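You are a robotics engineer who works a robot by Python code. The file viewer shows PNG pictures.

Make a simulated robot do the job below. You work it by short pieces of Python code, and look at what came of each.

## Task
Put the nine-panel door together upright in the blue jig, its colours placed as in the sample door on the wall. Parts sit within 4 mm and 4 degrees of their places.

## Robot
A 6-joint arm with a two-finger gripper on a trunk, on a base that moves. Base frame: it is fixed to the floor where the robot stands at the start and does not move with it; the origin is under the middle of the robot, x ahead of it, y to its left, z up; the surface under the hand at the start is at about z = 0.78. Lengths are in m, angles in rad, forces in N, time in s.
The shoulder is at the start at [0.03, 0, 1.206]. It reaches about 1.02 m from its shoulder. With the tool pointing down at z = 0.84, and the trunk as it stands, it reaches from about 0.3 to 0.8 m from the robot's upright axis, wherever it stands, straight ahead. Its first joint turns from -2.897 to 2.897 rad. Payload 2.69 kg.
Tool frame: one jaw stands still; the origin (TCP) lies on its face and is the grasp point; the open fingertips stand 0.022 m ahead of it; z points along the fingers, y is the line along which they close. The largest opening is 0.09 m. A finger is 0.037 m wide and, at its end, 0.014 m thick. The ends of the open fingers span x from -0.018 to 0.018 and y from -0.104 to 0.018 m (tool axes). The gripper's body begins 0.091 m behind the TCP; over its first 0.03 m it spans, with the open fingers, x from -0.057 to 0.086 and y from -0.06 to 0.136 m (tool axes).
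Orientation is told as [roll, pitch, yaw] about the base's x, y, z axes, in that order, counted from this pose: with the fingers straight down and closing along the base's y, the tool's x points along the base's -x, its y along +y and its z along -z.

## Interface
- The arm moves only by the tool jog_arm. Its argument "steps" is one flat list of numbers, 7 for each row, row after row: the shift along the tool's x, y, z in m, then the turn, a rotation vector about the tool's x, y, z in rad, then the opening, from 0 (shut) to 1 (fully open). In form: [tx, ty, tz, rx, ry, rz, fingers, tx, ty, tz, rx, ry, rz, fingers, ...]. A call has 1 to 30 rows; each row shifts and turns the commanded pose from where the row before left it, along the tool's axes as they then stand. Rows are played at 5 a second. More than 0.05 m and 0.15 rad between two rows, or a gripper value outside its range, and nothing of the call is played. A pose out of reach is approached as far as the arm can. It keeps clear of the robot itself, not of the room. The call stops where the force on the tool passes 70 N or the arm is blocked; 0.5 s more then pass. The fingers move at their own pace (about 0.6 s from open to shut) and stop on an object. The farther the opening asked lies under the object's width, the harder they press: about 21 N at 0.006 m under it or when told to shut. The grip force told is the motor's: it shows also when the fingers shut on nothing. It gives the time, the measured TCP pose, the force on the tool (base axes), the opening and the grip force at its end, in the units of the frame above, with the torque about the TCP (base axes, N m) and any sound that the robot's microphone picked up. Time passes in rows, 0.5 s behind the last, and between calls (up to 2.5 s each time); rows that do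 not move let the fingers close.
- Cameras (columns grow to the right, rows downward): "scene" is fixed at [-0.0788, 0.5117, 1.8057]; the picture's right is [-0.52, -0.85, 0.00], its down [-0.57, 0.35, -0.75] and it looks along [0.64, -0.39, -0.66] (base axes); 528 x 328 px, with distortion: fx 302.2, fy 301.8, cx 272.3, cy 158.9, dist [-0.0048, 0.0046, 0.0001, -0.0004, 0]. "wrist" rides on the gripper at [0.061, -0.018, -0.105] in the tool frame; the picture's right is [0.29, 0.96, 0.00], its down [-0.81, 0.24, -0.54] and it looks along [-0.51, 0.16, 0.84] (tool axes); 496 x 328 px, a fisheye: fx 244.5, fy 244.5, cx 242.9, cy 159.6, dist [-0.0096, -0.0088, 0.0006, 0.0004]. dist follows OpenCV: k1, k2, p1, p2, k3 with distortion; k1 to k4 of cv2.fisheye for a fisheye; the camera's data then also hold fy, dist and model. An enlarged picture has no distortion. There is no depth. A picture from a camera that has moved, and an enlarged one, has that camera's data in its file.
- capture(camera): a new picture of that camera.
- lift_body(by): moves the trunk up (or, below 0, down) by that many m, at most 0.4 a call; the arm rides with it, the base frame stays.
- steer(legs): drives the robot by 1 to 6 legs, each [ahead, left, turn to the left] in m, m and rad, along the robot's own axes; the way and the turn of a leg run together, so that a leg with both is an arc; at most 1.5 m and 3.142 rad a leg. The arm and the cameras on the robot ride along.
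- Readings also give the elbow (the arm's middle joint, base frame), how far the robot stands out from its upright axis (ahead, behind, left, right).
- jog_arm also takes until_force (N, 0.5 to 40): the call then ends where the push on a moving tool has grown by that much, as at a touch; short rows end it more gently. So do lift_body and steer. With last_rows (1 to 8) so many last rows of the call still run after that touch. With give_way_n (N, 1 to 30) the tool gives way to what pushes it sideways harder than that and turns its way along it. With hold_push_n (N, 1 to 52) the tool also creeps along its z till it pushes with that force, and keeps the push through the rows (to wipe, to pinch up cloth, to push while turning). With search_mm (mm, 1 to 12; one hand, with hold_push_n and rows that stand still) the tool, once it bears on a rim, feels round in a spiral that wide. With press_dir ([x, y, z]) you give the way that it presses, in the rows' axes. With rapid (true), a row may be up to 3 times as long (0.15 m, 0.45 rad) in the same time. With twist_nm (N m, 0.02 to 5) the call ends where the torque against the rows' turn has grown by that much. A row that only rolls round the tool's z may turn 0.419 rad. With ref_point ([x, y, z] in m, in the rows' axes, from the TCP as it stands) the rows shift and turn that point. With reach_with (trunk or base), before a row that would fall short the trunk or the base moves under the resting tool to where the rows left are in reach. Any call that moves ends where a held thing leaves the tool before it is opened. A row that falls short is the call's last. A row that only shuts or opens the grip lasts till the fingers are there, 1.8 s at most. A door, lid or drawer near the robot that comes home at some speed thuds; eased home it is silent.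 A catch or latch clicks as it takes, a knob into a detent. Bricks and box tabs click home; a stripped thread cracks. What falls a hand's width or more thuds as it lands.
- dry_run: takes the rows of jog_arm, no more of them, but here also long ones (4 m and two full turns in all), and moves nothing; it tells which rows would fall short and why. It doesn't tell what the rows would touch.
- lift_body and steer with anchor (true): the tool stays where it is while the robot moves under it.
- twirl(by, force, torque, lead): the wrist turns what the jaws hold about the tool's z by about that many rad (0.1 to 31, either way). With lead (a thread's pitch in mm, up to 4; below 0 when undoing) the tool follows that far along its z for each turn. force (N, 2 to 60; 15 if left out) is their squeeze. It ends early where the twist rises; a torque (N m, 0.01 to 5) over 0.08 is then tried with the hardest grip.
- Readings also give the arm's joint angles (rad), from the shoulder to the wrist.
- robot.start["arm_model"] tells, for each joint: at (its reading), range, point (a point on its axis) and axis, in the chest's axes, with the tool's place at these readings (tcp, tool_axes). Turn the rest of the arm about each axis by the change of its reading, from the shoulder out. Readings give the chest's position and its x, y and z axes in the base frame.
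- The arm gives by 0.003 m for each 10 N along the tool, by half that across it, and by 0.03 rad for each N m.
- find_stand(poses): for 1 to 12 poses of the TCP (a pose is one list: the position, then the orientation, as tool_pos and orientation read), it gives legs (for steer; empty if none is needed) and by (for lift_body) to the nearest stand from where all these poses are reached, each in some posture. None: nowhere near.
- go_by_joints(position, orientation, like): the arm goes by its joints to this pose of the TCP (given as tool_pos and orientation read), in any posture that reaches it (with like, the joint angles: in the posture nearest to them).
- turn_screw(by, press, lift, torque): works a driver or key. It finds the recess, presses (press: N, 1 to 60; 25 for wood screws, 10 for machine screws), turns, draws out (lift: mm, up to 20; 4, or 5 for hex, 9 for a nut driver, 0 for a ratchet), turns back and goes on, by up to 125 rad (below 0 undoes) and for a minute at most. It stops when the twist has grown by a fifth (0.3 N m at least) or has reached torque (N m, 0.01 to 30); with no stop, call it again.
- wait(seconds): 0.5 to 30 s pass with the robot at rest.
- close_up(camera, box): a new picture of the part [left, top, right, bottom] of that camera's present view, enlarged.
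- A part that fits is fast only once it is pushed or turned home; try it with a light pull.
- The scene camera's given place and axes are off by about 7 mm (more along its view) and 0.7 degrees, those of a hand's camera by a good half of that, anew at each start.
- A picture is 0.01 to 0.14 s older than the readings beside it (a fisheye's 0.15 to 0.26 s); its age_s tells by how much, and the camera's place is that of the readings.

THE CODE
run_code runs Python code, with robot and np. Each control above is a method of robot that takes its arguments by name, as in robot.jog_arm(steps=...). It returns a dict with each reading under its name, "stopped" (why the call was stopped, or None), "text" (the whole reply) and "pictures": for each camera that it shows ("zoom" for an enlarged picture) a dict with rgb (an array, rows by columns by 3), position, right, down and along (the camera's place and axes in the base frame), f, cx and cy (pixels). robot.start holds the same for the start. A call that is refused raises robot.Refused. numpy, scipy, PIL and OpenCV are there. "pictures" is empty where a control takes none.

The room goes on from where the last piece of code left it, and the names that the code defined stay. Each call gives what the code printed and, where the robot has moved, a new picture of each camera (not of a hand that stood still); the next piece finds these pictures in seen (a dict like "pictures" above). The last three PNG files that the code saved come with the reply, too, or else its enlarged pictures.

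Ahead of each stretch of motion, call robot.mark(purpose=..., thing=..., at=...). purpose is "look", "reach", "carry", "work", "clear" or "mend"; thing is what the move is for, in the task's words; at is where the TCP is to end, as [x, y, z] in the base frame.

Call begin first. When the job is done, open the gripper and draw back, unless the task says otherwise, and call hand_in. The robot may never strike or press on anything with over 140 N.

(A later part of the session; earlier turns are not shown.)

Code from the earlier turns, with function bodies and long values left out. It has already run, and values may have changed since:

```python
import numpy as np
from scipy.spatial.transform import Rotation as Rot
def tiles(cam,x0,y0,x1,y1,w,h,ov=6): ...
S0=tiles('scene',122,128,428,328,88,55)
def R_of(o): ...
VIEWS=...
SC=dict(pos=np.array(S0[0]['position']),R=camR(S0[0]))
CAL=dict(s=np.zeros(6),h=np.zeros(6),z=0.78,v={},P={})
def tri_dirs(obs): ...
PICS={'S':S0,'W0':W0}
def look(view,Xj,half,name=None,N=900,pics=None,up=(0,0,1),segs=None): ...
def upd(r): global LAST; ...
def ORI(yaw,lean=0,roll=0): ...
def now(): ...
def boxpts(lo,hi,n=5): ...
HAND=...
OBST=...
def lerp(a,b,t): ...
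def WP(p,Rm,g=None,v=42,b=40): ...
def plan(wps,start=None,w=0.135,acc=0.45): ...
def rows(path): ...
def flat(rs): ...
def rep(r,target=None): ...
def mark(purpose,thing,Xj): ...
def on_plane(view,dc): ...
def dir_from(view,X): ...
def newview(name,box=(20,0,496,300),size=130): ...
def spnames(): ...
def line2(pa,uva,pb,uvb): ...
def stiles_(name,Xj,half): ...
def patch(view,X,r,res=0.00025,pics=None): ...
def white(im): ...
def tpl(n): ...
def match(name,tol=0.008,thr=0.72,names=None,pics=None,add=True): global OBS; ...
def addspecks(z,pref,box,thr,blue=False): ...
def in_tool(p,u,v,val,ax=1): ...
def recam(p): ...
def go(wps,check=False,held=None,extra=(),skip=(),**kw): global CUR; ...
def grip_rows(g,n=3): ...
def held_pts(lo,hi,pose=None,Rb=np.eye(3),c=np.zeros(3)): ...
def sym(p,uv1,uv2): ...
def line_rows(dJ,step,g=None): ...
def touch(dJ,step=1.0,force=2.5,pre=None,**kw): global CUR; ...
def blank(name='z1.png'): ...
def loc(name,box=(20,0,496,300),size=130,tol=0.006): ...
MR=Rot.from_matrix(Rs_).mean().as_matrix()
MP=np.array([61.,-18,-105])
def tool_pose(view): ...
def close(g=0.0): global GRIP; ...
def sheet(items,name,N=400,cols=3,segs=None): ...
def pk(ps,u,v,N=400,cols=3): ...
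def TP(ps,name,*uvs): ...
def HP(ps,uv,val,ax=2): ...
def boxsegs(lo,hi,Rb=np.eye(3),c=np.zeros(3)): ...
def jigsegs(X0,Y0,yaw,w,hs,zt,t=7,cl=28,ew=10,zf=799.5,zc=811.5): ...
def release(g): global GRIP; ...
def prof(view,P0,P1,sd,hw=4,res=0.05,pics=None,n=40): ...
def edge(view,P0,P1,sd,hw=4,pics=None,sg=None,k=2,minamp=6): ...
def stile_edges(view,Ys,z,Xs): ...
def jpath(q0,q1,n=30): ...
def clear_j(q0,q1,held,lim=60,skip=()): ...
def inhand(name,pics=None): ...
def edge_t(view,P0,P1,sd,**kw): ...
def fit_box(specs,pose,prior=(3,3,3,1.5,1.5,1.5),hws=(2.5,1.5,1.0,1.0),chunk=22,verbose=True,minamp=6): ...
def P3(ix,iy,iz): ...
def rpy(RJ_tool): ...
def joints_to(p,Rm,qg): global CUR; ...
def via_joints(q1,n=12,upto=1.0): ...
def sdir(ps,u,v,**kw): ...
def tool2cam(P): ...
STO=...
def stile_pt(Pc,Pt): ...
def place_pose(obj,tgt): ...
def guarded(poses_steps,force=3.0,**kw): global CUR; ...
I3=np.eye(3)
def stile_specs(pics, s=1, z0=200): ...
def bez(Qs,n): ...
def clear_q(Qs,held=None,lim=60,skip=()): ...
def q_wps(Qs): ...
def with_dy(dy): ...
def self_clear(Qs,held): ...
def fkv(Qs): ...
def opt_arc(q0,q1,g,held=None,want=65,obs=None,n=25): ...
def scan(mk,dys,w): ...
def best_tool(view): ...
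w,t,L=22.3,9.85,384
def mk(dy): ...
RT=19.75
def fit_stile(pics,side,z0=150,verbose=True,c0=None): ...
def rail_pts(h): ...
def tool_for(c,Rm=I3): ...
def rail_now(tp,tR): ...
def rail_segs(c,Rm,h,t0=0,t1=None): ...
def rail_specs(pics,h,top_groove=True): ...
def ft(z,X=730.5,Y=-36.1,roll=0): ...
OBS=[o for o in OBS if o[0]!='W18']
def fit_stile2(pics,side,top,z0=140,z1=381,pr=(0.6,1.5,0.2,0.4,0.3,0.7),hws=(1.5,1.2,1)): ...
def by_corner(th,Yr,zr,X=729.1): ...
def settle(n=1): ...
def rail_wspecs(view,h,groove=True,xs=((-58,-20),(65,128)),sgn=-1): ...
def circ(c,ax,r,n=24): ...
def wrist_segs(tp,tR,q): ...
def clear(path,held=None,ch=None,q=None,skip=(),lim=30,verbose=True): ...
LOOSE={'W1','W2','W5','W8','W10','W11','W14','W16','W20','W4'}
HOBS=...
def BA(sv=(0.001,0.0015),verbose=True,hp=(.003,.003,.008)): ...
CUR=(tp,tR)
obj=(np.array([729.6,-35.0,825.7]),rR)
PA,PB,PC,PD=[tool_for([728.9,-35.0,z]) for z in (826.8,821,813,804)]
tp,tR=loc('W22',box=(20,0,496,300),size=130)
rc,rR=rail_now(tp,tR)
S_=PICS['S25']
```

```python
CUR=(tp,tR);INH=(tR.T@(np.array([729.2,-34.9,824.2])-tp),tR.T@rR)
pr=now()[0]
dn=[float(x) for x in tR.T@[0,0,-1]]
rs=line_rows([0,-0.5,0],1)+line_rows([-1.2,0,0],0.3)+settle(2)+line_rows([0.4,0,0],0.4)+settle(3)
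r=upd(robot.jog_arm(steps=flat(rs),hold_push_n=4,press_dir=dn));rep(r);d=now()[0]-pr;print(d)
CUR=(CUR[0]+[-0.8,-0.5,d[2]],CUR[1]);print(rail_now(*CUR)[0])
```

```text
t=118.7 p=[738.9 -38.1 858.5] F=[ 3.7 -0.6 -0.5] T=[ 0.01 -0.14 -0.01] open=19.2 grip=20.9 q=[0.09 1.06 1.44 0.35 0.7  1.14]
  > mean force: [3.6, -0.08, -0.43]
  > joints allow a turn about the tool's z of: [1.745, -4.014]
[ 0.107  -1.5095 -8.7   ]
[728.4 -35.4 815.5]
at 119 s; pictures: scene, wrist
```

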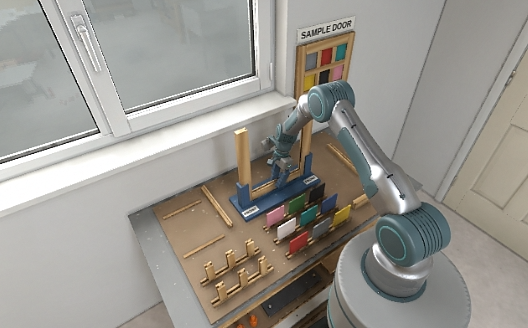

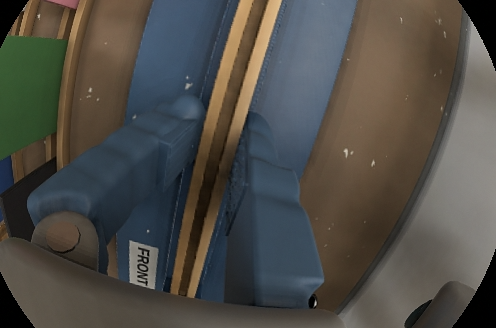

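```python
p0,R0_=CUR
r=guarded([(p0+[0.7,0,-3],R0_,3),(p0+[0.7,0,-12],R0_,1.3)],force=4.5)
print(rail_now(*CUR)[0])
tp,tR=loc('W23',box=(20,0,496,300),size=130);rc,rR=rail_now(tp,tR);print(rc,np.degrees(Rot.from_matrix(rR).as_rotvec()))
stiles_('S26',[730,-35,860],190);S_=PICS['S26']
a=look('S',[730,-35,850],190,'z1.png',pics=S_,N=1000)
```

```text
t=121.0 p=[738.8 -36.5 851.4] F=[-0.6  0.5 -1.2] T=[-0.08 -0.03  0.01] open=19.2 grip=21.0 q=[0.09 1.08 1.43 0.34 0.7  1.15] err=[ 0.4  0.3 -0.3] rot=[-0.15 -0.16  0.02]
  STOPPED: stopped in row 9: the force on the tool changed by as much as was asked; the commanded pose now lies on the row's line, as far along as the tool got
  > joints allow a turn about the tool's z of: [1.745, -4.014]
  > stopped in row 9: the force on the tool changed by as much as was asked; the commanded pose now lies on the row's line, as far along as the tool got
[729.1 -35.4 808.4]
W23 cand 7 matched 7 mean off [-1.45  0.41]
W23 cand 7 matched 7 mean off [ 0.   -0.01]
hand [ 4.49  0.55 -8.01 -4.69 -0.1   5.51] z 789.54 rms 0.31
vision [738.6 -36.1 850.7] minus CUR [ 0.2  0.7 -1. ] [-0.05 -0.05 -0.04] e [ 0.6 -0.7  0.6  0.8 -0.5 -0.4]
[729.3747 -34.7351 807.3474] [0.1132 0.1853 0.012 ]
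at 121 s; pictures: scene, wrist, z1.png
```

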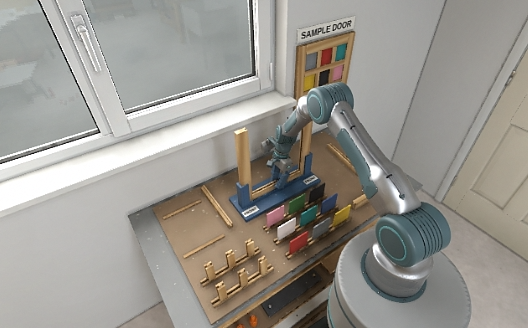

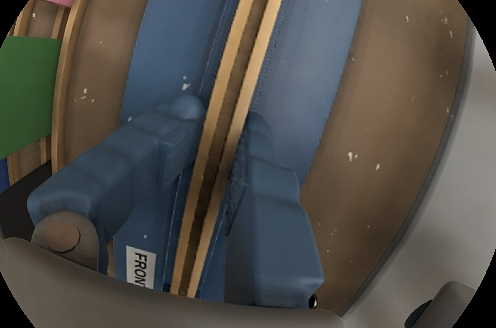

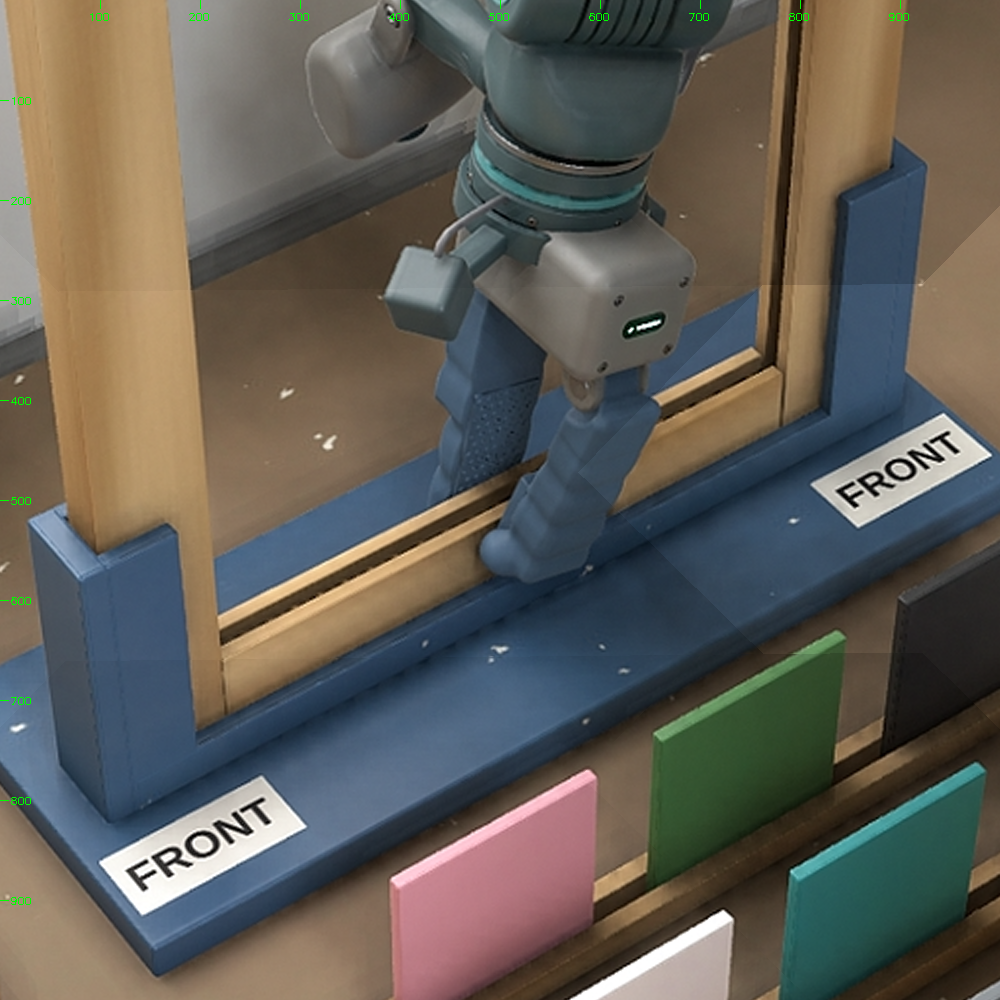

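```python
zb=CAL['z']*1000
match('W13',tol=0.008,thr=0.6);LOOSE.add('W13');BA(verbose=False);match('W13',tol=0.003,thr=0.6);BA(verbose=False);zb=CAL['z']*1000;print(zb)
items=[('S',[581,113,880],20,None,S0),('W0',[581,113,880],20),('W13',[581,113,880],20),('S',[581,31,880],20,None,S0),('W0',[581,31,880],20),('W13',[581,31,880],20),('S',[581,113,796],20,None,S0),('W0',[430,-190,796],20,(1,0,0)),('W14',[581,-190,796],20)]
sh=sheet(items,'z1.png')
items=[('S',[515,238,878],24,None,S0),('W0',[515,238,878],24),('W13',[515,238,878],24),('S',[515,238,800],24,None,S0),('W0',[515,238,800],24),('W13',[515,238,800],24),('W5',[515,238,878],24),('W5',[430,238,878],24),('W13',[430,238,878],24)]
sh2=sheet(items,'z2.png')
```

```text
W13 cand 15 matched 14 mean off [-5.53 -0.76]
W13 cand 21 matched 21 mean off [-0.07 -0.  ]
789.61439526093
at 121 s; pictures: z1.png, z2.png
```

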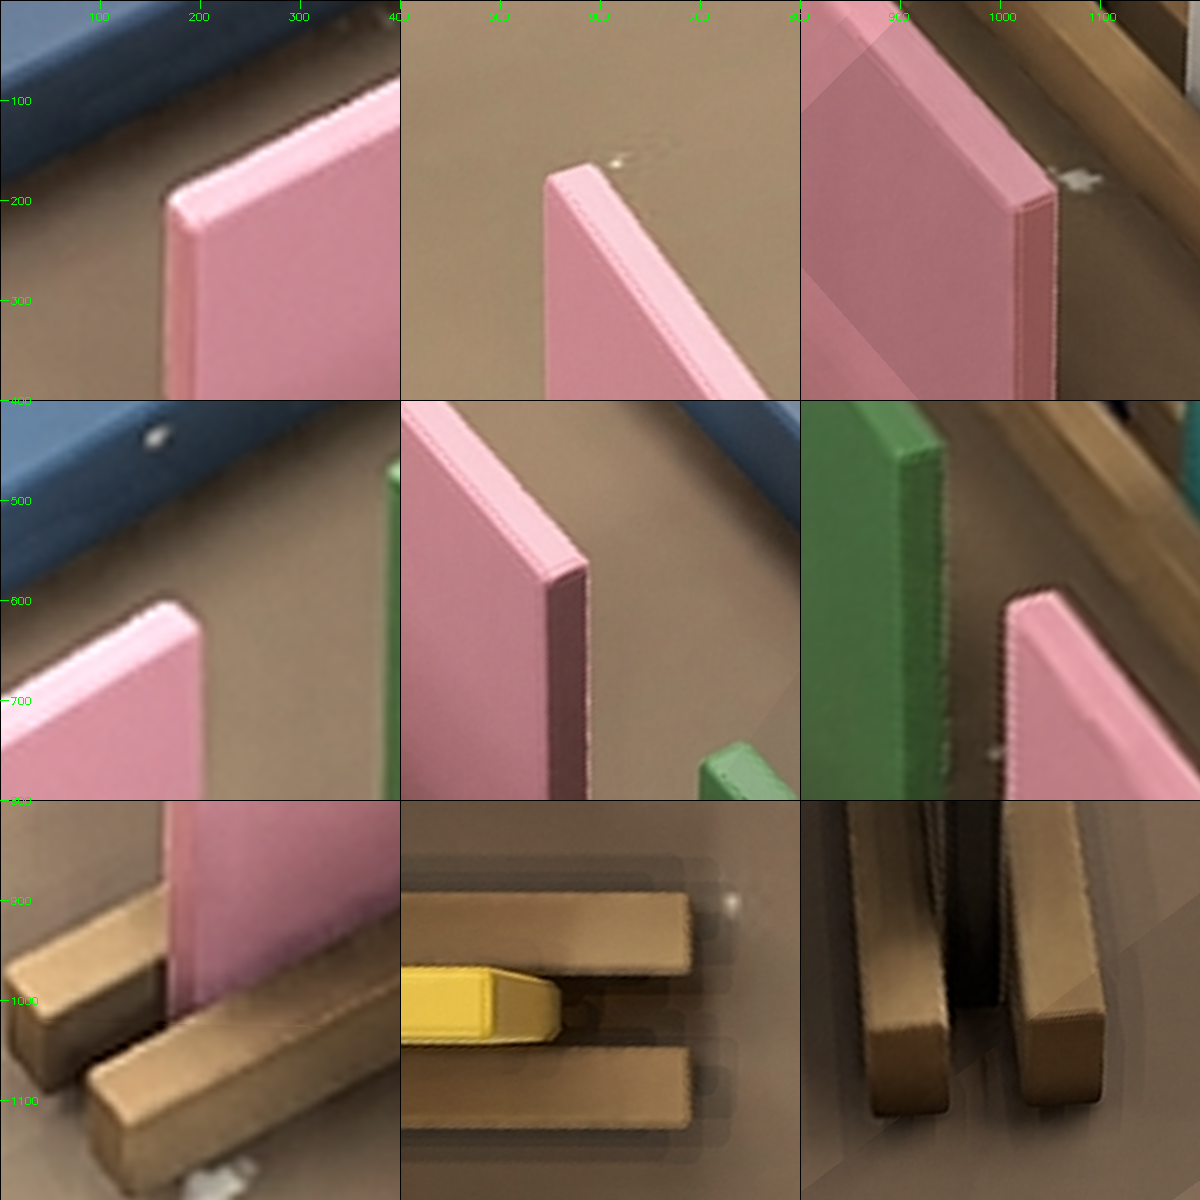

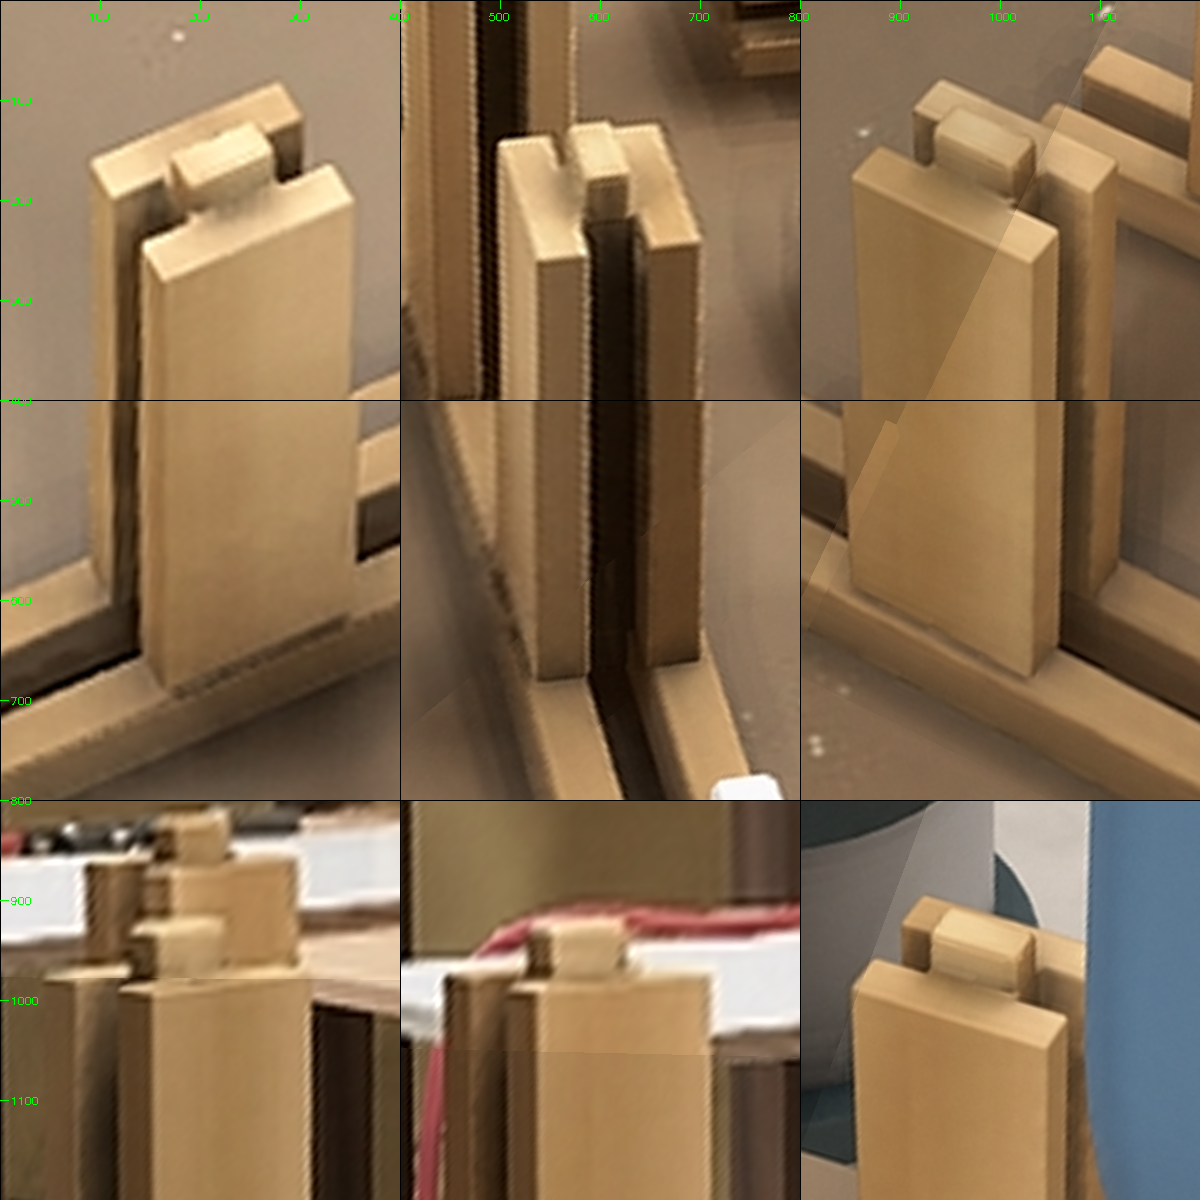

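```python
TP(sh,'pink TL front',(194,228),(545,180),(1058,187));TP(sh,'pink TL back',(166,193),(591,161),(1012,210))
TP(sh,'pink TR front',(203,632),(546,585),(1055,590));TP(sh,'pink TR back',(172,598),(588,562),(1005,603))
TP(sh2,'munt top front L',(163,281),(499,142),(1117,163));TP(sh2,'munt top front R',(355,197),(537,262),(941,79));TP(sh2,'munt top back L',(90,162),(657,124),(1031,263));TP(sh2,'munt top back R',(279,83),(700,241),(853,178))
TP(sh2,'munt foot front L',(165,695),(1119,565));TP(sh2,'munt foot front R',(355,611),(536,681));TP(sh2,'munt foot back R',(699,660),(852,590))
TP(sh2,'tenon top L back',(170,153),(610,122),(1010,168));TP(sh2,'tenon top R front',(272,150),(586,177),(962,106))
```

```text
pink TL front [576.5 116.3 882.1] [0.3, 0.3, 0.3]
pink TL back [581.8 116.6 882.1] [0.3, 0.1, 0.3]
pink TR front [576.4  34.2 881.8] [0.2, 0.2, 0.1]
pink TR back [581.7  34.2 882. ] [0.2, 0.2, 0.1]
munt top front L [504.7 248.1 881. ] [0.1, 0.1, 0.1]
munt top front R [504.6 222.4 881.2] [0.4, 0.3, 0.3]
munt top back L [524.  248.2 881.1] [0.1, 0.1, 0.1]
munt top back R [523.9 222.8 881.1] [0.1, 0.1, 0.1]
munt foot front L [504.  248.1 801.7] [0.1, 0.1]
munt foot front R [504.3 222.7 801.9] [0.2, 0.2]
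munt foot back R [524.1 223.  801.5] [0.2, 0.2]
tenon top L back [517.  240.9 887. ] [0.1, 0.2, 0.1]
tenon top R front [511.8 230.1 887. ] [0.4, 0.2, 0.4]
at 121 s; pictures: none, as the robot has not moved
```

```python
PW,PH,PT_=82.3,92.4,5.6;MW,MH,MT=25.7,79.6,19.7
PAN={};MUN={}
a_,b_=PT_/2,PW/2
for i,rowc in enumerate([('pink','green','black'),('white','teal','blue'),('red','grey','yellow')]):
    for j,n in enumerate(rowc):
        c0=np.array([579.1-75*i,75.3-110*j,zb]);sp_=[('S',S0,(a_,b_-3,PH),(a_,-b_+3,PH)),('S',S0,(a_,b_,PH-2),(a_,b_,50)),('S',S0,(-a_,-b_,PH-2),(-a_,-b_,50)),('W0',None,(a_,b_-3,PH),(a_,-b_+3,PH))]
        if n in('black',): sp_=sp_[:3]
        c_,R_=fit_box(sp_,(c0,I3),prior=(1.5,1.5,0.15,0.02,0.1,0.3),hws=(2.5,1.5,1),verbose=False);PAN[n]=c_;print(n,c_.round(1),np.degrees(Rot.from_matrix(R_).as_rotvec()).round(2))
a_,b_=MT/2,MW/2
for i in range(2):
    for j in range(3):
        c0=np.array([514.3-84*i,235.4+84.5*j,801.6]);sp_=[('S',S0,(a_,b_,MH-2),(a_,b_,30)),('S',S0,(-a_,-b_,MH-2),(-a_,-b_,30)),('S',S0,(-a_,b_-2,MH),(-a_,-b_+2,MH)),('S',S0,(a_,b_-2,MH),(a_,-b_+2,MH))]
        c_,R_=fit_box(sp_,(c0,I3),prior=(3,3,0.15,0.02,0.02,0.5),hws=(3,1.5,1),verbose=False);MUN[(i,j)]=c_;print(i,j,c_.round(1),np.degrees(Rot.from_matrix(R_).as_rotvec()).round(2))
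segs=[]
for c in PAN.values(): segs+=boxsegs((-PT_/2,-PW/2,PH-30),(PT_/2,PW/2,PH),I3,c)
for c in MUN.values(): segs+=boxsegs((-MT/2,-MW/2,MH-30),(MT/2,MW/2,MH),I3,c)
sh=sheet([('S',[505,-35,860],150,None,S0),('S',[470,320,860],120,None,S0)],'z1.png',N=800,cols=2,segs=segs)
```

```text
pink [579.1  75.5 789.6] [ 0.   -0.    0.04]
green [578.9 -34.7 789.6] [ 0.   -0.    0.16]
black [ 578.6 -144.3  789.6] [ 0.   -0.01  0.35]
white [504.2  75.4 789.6] [ 0.   -0.    0.11]
teal [504.  -34.5 789.6] [ 0.   -0.01  0.18]
blue [ 503.9 -144.4  789.6] [-0.    0.    0.22]
red [429.   75.8 789.6] [ 0.   -0.01  0.11]
grey [429.1 -34.6 789.6] [0.   0.   0.13]
yellow [ 429.1 -144.6  789.5] [ 0.   -0.    0.08]
0 0 [514.4 235.2 801.6] [-0.    0.   -0.13]
0 1 [514.5 319.9 801.6] [0. 0. 0.]
0 2 [514.6 404.4 801.6] [0. 0. 0.]
1 0 [429.6 235.1 801.6] [0. 0. 0.]
1 1 [429.6 319.9 801.6] [0. 0. 0.]
1 2 [429.7 404.4 801.6] [0. 0. 0.]
at 121 s; pictures: z1.png
```

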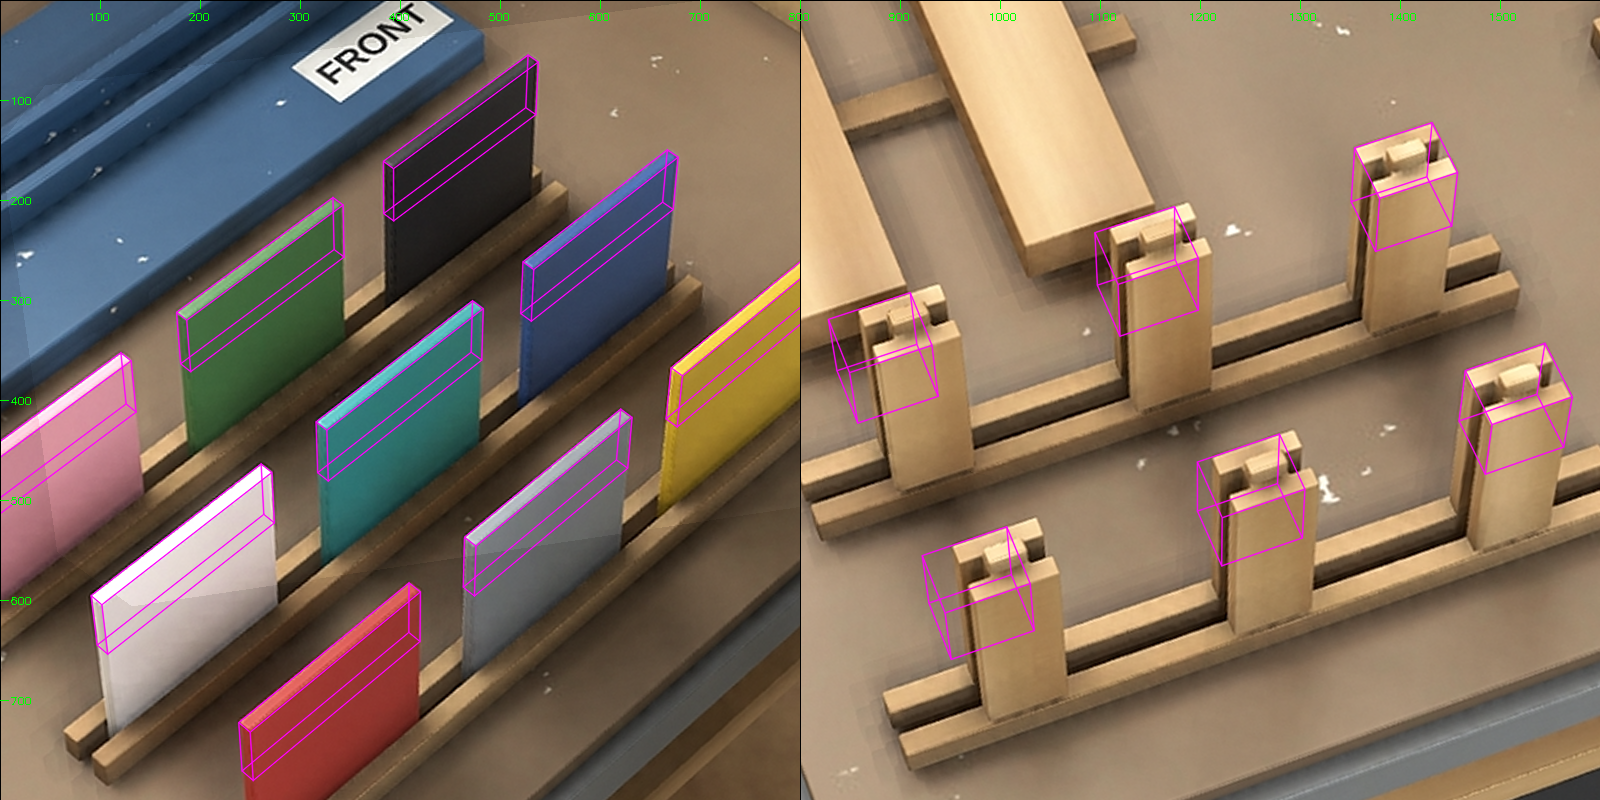

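```python
for i in range(2):
    for j in range(3):
        c0=np.array([514.3-84.8*i,235.2+80*j,801.6]);sp_=[('S',S0,(a_,b_,MH-2),(a_,b_,30)),('S',S0,(-a_,-b_,MH-2),(-a_,-b_,30)),('S',S0,(-a_,b_-2,MH),(-a_,-b_+2,MH)),('S',S0,(a_,b_-2,MH),(a_,-b_+2,MH))]
        c_,R_=fit_box(sp_,(c0,I3),prior=(3,3,0.15,0.02,0.02,0.5),hws=(2,1.5,1),verbose=False);MUN[(i,j)]=c_;print(i,j,c_.round(1),np.degrees(Rot.from_matrix(R_).as_rotvec()).round(2))
_plan=plan
def plan(wps,start=None,tail=True,**kw):
    P=_plan(wps,start=start,**kw)
    if tail: P=P[:-1]+[lerp(P[-2],P[-1],0.93),P[-1]]
    return P
def nudge(tp,tR,gp=0.5,gr=0.25):
    global CUR
    CUR=(CUR[0]+gp*(tp-CUR[0]),Rot.from_rotvec(gr*Rot.from_matrix(tR@CUR[1].T).as_rotvec()).as_matrix()@CUR[1])
CUR=(CUR[0],Rot.from_rotvec(np.radians([-0.07,0.11,-0.07])).as_matrix()@CUR[1]);nudge(*tool_pose('W23'),0.5,0.2)
OBST['panels']=((425,-190,780),(583,118,883));OBST['muntins']=((418,220,780),(526,410,888));OBST['door']=((718,-167,807),(741,96,852))
HAND['fing']=boxpts((-18,-55,-90),(18,26,-5),4)
def pick_pose(c,t,h,lean,depth,off=0):
    return np.array([c[0]-t/2+0.05,c[1]+off,c[2]+h-depth]),ORI(90,lean)
def pick_wps(gp,Rg,g,hi=55):
    return [WP(gp+[-5,0,hi],Rg,g=g,b=25,v=38),WP(gp+[-3.5,0,9],Rg,v=24,b=5),WP(gp,Rg,v=7)]
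gp,Rg=pick_pose(PAN['blue'],PT_,PH,20,10,-8)
p0,R0_=CUR
wps=[WP(p0+[2,0,35],R0_,v=22,b=18),WP([660,-45,960],ORI(-88,-5),b=50),WP([545,-100,985],ORI(-35,0),b=70),WP([505,-150,975],ORI(45,14),b=70,g=0.24)]+pick_wps(gp,Rg,0.24)
GRIP=0.33;path=go(wps,check=True,skip=('bench',));GRIP=0.0;print(clear(path,verbose=False)[:,3:].round(2).T);print(robot.dry_run(steps=flat(rows(path)[:30]))['text'])
```

```text
0 0 [514.4 232.1 801.6] [ 0.    0.   -0.01]
0 1 [514.5 315.2 801.6] [ 0.    0.   -0.05]
0 2 [514.6 395.1 801.6] [0.   0.   0.03]
1 0 [429.6 235.2 801.6] [0. 0. 0.]
1 1 [429.6 315.2 801.6] [ 0.   -0.   -0.09]
1 2 [429.7 395.3 801.6] [ 0.  0. -0.]
rows 32
ikerr 0.0001 qmin [ 0.08  0.49  1.41  0.02  0.32 -2.72] qmax [0.5  1.09 2.27 0.69 0.74 1.24] dq 0.25 {('fing', 'door'): (0, 0), ('wrist', 'stileR'): (21, 0), ('fing', 'panels'): (-12, 32)}
[[ 0.34  0.34  0.32  0.26  0.19  0.13  0.11  0.09  0.07  0.05  0.03  0.02  0.02  0.05  0.1   0.17  0.25  0.34  0.43  0.52  0.59  0.65  0.68  0.69
   0.68  0.66  0.62  0.59  0.56  0.59  0.62  0.63  0.63]
 [ 0.71  0.73  0.74  0.7   0.66  0.62  0.6   0.58  0.56  0.53  0.51  0.48  0.44  0.41  0.38  0.35  0.33  0.32  0.32  0.32  0.33  0.36  0.38  0.42
   0.45  0.49  0.53  0.56  0.58  0.55  0.52  0.52  0.52]
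 [ 1.15  1.16  1.18  1.21  1.24  1.17  1.05  0.92  0.79  0.66  0.53  0.39  0.23  0.06 -0.14 -0.35 -0.58 -0.83 -1.07 -1.32 -1.54 -1.75 -1.94 -2.1
  -2.23 -2.34 -2.44 -2.54 -2.63 -2.68 -2.71 -2.72 -2.72]]
every row is in reach
at 121 s; pictures: scene, wrist
```

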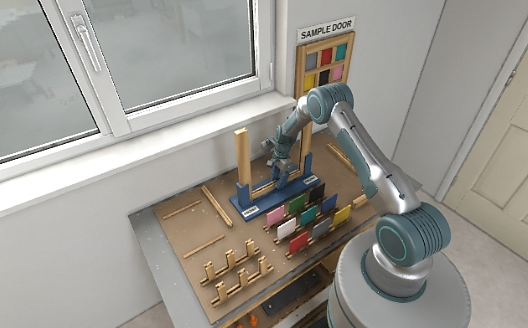

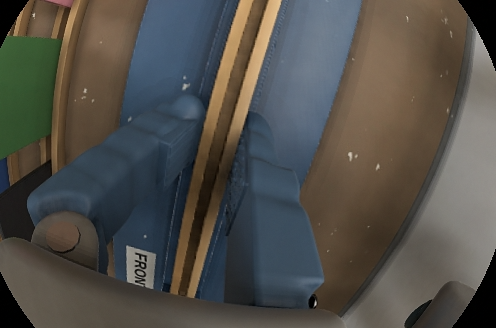

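```python
import inspect
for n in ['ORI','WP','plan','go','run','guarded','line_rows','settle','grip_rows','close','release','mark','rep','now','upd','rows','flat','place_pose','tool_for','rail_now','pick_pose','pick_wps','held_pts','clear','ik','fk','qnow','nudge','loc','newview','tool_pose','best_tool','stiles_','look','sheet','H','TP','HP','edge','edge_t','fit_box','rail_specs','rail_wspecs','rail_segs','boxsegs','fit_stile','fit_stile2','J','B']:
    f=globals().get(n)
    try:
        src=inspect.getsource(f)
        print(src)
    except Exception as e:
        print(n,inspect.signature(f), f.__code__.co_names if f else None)
print(OBST)
print(CUR,GRIP)
print(wps,gp,Rg)
from PIL import Image
Image.fromarray(seen['scene']['rgb']).save('z1.png')
```

```text
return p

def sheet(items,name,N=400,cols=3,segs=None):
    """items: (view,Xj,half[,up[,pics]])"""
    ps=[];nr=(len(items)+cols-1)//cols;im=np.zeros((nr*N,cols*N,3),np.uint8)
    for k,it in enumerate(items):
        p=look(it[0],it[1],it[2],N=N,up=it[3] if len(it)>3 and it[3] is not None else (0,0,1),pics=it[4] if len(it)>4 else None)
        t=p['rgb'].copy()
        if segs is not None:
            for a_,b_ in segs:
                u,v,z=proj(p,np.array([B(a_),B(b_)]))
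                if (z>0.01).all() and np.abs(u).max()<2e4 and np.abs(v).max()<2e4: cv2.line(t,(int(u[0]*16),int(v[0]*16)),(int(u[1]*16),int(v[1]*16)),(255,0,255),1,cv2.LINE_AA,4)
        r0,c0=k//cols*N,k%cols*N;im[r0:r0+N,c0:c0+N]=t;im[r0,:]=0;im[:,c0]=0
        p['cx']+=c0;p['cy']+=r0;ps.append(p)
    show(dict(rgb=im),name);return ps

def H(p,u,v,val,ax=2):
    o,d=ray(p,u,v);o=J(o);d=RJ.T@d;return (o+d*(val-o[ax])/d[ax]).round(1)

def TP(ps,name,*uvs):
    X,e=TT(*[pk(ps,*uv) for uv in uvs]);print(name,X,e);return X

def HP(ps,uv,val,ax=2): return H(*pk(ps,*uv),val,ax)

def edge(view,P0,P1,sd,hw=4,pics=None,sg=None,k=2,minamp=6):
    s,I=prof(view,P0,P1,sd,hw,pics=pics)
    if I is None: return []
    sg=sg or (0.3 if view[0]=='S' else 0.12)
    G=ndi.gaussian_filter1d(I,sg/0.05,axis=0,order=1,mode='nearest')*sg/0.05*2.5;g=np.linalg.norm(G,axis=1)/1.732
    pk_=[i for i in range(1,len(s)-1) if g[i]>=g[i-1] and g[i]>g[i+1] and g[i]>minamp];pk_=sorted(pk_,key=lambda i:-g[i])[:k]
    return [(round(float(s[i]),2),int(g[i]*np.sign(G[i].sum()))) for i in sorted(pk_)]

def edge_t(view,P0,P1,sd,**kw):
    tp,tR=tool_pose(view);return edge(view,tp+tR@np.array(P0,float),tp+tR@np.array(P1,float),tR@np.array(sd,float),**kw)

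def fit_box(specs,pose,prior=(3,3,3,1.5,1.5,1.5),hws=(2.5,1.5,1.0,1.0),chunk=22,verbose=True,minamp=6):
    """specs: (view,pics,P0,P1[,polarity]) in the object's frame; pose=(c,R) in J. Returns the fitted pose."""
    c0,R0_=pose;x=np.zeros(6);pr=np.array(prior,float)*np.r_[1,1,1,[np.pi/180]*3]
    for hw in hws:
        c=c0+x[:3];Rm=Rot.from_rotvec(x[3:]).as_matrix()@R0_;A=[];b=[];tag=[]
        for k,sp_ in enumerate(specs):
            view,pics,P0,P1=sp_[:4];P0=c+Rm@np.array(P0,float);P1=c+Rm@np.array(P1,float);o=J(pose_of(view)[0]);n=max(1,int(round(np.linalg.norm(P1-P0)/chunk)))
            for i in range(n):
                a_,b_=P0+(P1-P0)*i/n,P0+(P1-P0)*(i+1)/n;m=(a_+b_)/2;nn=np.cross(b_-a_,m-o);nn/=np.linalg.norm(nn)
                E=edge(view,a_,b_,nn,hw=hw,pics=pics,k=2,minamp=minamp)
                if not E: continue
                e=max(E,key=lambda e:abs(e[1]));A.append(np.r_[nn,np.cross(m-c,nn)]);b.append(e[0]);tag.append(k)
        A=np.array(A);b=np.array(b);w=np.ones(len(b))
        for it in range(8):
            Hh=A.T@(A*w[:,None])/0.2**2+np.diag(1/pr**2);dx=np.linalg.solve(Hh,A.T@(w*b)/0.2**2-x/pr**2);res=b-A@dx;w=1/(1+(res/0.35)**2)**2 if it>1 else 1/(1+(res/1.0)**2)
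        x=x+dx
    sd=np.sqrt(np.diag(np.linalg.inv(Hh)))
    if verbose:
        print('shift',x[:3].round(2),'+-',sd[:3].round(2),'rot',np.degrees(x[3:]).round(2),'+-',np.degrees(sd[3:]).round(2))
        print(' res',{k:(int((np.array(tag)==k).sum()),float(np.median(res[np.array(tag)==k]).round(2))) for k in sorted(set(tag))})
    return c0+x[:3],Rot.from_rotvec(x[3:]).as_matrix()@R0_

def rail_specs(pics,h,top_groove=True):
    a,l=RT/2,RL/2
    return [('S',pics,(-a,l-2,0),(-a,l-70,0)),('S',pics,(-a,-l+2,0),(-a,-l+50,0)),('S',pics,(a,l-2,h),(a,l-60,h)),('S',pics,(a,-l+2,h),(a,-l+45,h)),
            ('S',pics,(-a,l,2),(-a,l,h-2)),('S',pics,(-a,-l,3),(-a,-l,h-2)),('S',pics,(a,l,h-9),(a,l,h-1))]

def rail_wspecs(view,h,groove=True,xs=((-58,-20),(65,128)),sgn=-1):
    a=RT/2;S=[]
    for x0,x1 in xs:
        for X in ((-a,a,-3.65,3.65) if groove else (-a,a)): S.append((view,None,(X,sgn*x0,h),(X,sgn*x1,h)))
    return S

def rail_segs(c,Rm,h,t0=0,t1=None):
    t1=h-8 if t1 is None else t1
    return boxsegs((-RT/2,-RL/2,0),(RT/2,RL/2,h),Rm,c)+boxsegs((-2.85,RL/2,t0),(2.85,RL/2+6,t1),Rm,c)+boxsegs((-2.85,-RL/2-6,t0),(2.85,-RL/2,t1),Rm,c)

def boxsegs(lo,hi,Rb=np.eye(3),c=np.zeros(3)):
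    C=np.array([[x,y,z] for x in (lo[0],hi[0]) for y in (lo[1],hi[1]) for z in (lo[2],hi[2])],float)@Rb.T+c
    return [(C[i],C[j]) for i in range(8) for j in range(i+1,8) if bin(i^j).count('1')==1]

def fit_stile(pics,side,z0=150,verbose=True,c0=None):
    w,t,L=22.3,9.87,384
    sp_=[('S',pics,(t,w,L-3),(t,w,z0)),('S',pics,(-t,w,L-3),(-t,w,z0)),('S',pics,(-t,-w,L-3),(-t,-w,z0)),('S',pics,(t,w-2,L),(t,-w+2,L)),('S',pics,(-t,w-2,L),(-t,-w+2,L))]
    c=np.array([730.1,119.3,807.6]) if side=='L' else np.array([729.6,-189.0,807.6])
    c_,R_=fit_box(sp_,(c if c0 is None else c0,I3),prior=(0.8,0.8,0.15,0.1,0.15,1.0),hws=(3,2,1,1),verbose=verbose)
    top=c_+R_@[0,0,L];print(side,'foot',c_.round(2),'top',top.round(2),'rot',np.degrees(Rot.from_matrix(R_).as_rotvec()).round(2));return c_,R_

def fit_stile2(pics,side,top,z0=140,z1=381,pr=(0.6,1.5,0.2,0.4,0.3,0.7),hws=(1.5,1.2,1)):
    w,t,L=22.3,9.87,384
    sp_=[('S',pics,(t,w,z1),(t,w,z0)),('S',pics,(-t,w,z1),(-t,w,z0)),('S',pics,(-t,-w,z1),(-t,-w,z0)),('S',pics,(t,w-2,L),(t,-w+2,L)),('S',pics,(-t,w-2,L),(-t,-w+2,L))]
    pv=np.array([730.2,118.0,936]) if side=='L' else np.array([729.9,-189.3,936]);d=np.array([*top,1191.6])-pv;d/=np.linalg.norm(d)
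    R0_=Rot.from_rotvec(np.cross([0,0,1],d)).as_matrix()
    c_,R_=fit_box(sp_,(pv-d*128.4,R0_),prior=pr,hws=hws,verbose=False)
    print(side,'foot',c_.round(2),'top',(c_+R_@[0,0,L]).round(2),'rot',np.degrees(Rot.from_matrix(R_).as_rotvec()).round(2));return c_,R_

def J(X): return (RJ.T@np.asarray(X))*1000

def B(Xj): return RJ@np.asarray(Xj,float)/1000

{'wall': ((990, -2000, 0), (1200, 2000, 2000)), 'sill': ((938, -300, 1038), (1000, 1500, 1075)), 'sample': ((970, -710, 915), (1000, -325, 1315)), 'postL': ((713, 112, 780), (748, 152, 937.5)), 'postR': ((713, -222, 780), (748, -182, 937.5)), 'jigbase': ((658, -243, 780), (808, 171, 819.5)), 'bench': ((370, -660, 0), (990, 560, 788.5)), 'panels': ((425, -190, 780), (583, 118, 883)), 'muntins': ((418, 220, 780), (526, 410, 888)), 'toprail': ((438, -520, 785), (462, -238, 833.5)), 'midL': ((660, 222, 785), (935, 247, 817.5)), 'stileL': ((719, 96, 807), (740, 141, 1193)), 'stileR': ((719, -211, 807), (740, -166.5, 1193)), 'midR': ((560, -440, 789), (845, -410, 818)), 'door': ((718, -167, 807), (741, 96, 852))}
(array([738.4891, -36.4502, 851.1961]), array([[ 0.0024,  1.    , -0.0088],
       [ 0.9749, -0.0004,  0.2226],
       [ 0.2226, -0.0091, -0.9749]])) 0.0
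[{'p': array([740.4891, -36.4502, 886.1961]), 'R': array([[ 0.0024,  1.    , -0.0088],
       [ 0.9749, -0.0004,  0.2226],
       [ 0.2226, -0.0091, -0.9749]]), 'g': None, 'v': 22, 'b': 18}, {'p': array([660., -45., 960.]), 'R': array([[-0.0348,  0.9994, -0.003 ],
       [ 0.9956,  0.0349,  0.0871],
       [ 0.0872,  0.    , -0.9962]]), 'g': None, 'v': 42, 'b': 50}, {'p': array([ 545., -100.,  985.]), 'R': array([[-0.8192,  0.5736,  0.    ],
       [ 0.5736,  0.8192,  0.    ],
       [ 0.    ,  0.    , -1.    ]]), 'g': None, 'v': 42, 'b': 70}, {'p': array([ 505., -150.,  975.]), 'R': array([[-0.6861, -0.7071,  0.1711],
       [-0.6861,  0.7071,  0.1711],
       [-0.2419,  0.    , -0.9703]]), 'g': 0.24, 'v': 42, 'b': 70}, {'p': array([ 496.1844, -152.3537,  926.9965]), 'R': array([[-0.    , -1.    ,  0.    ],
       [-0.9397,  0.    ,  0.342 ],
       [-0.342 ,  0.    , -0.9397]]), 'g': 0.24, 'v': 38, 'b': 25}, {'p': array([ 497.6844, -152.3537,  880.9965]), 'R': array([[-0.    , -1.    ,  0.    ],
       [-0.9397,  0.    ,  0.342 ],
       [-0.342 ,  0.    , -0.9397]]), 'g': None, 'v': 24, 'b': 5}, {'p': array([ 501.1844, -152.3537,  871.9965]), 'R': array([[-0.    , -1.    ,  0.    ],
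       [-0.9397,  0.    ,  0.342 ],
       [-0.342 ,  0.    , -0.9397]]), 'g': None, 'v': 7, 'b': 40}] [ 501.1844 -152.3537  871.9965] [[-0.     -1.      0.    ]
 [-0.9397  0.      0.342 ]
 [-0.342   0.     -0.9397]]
at 121 s; pictures: z1.png
```

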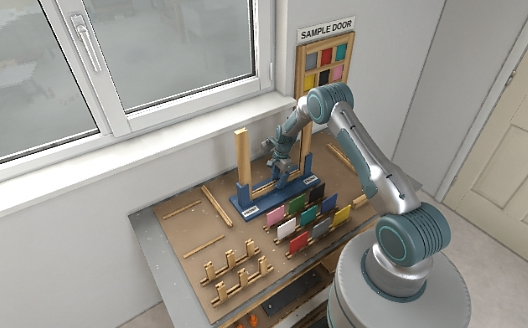

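```python
Image.fromarray(seen['scene']['rgb'][:10,:10]).save('z1.png')
```

```text
at 121 s; pictures: z1.png
```

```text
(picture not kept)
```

```python
print(PAN);print(MUN)
Image.fromarray(seen['scene']['rgb'][:10,:10]).save('z1.png')
```

```text
{'pink': array([579.0609,  75.5467, 789.6063]), 'green': array([578.9254, -34.7451, 789.5977]), 'black': array([ 578.5899, -144.3337,  789.6003]), 'white': array([504.2266,  75.3637, 789.5917]), 'teal': array([504.0303, -34.4863, 789.5849]), 'blue': array([ 503.9344, -144.3537,  789.5965]), 'red': array([429.0492,  75.7575, 789.6429]), 'grey': array([429.1034, -34.6344, 789.5868]), 'yellow': array([ 429.0956, -144.6472,  789.5496])}
{(0, 0): array([514.3707, 232.0724, 801.6017]), (0, 1): array([514.5162, 315.2226, 801.5984]), (0, 2): array([514.6136, 395.1177, 801.5997]), (1, 0): array([429.5876, 235.1764, 801.599 ]), (1, 1): array([429.5804, 315.1934, 801.5969]), (1, 2): array([429.6628, 395.2978, 801.599 ])}
at 121 s; pictures: z1.png
```

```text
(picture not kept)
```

```python
MUN[(0,0)][1]=235.2
for w_ in (0.14,0.145,0.148,0.15):
    P=plan(wps,start=CUR,w=w_);print(w_,len(P)-1,max(Rot.from_matrix(a[1].T@b[1]).magnitude() for a,b in zip(P,P[1:])))
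Image.fromarray(seen['scene']['rgb'][:10,:10]).save('z1.png')
```

```text
0.14 31 0.13717089133749
0.145 30 0.14320310582497175
0.148 30 0.14400140461594851
0.15 29 0.14968552726524476
at 121 s; pictures: z1.png
```

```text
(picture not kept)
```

```python
mark('clear','bottom rail',wps[0]['p'])
release(0.33)
mark('reach','blue panel',gp)
r=go(wps,w=0.146)
r=close()
```

```text
t=121.8 p=[739.  -36.3 851.4] F=[ 0.   0.4 -0.3] T=[0.01 0.05 0.02] open=29.3 grip=0.0 q=[0.09 1.08 1.43 0.34 0.7  1.15] err=[0.5 0.2 0.2] rot=[-0.08 -0.13  0.11]
  > mean force: [-0.25, -0.11, 0.24]
  > joints allow a turn about the tool's z of: [1.745, -4.014]
t=128.8 p=[ 500.6 -151.3  870.5] F=[ 0.2 -0.3  0.3] T=[ 0.03 -0.01  0.02] open=21.3 grip=0.1 q=[ 0.49  0.83  2.08  0.64  0.51 -2.73] err=[-0.6  1.1 -1.5] rot=[-0.12  0.05 -0.07]
  > joints allow a turn about the tool's z of: [5.76, -0.175]
t=129.6 p=[ 500.7 -151.7  870.2] F=[0.7 0.1 0.4] T=[ 0.01 -0.03 -0.02] open=6.1 grip=20.7 q=[ 0.49  0.83  2.07  0.64  0.51 -2.73] err=[-0.5  0.6 -1.8] rot=[-0.12  0.   -0.15]
  > mean force: [-0.27, 0.11, -0.02]
  > joints allow a turn about the tool's z of: [5.76, -0.175]
at 130 s; pictures: scene, wrist
```

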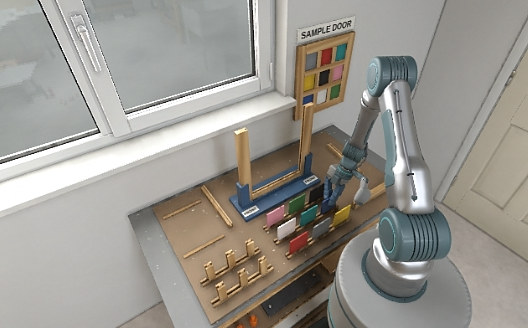

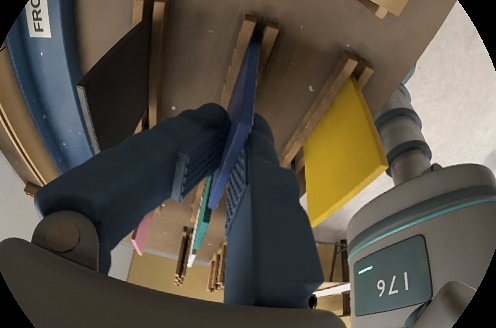

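```python
tp,tR=loc('W24')
bt=best_tool('W24');print(bt[0].round(2),(bt[0]-CUR[0]).round(2),np.degrees(Rot.from_matrix(bt[1]@CUR[1].T).as_rotvec()).round(2))
PICS['S27']=tiles('scene',215,90,345,225,66,46)
cR=fit_box(rail_specs(PICS['S27'],44.5)+[('S',PICS['S27'],(x,-120,44.5),(x,120,44.5)) for x in (-RT/2,RT/2)],(np.array([729.4,-34.7,807.4]),I3),prior=(1,1,0.5,0.3,1,0.3),hws=(1.5,1,1))
print(cR[0],np.degrees(Rot.from_matrix(cR[1]).as_rotvec()))
sL=fit_stile2(PICS['S27'],'L',(729.2,118.5));sR=fit_stile2(PICS['S27'],'R',(729.2,-188.1))
segs=rail_segs(cR[0],cR[1],44.5)+boxsegs((-t,-w,0),(t,w,L),sL[1],sL[0])+boxsegs((-t,-w,0),(t,w,L),sR[1],sR[0])
ps=sheet([('S',(729,90,860),60,None,PICS['S27']),('S',(729,-160,860),60,None,PICS['S27'])],'z1.png',N=600,cols=2)
ps=sheet([('S',(729,90,860),60,None,PICS['S27']),('S',(729,-160,860),60,None,PICS['S27'])],'z2.png',N=600,cols=2,segs=segs)
ps=sheet([('W24',PAN['blue']+[0,-30,60],60)],'z3.png',N=700,cols=1,segs=boxsegs((-PT_/2,-PW/2,0),(PT_/2,PW/2,PH),I3,PAN['blue']))
```

```text
W24 cand 3 matched 3 mean off [-0.67 -1.91]
W24 cand 7 matched 7 mean off [ 0.08 -1.27]
hand [ 4.41  0.53 -7.98 -4.69  0.05  5.36] z 789.51 rms 0.3
vision [ 501.6 -152.4  870.6] minus CUR [ 0.4 -0.1 -1.4] [-0.07  0.02 -0.11] e [-0.3  0.7  0.5  2.2 -0.2  0.2]
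cam [ 501.6 -152.4  870.6] read [ 501.  -152.3  870.8]
[ 501.31 -152.38  870.71] [ 0.13 -0.03 -1.28] [-0.1   0.01 -0.13]
shift [-0.74  0.35 -0.19] +- [0.43 0.3  0.44] rot [-0.05  0.75 -0.05] +- [0.11 0.35 0.08]
 res {2: (3, 0.01), 3: (2, 0.09), 4: (2, 0.02), 5: (2, -0.02), 7: (11, -0.05), 8: (11, -0.01)}
[728.6608 -34.3496 807.2141] [-0.0494  0.7529 -0.0508]
L foot [730.84 118.26 807.6 ] top [ 730.75  117.78 1191.6 ] rot [ 0.07 -0.01 -0.19]
R foot [ 730.53 -189.72  807.61] top [ 730.74 -189.99 1191.61] rot [ 0.04  0.03 -0.19]
at 130 s; pictures: z1.png, z2.png, z3.png
```

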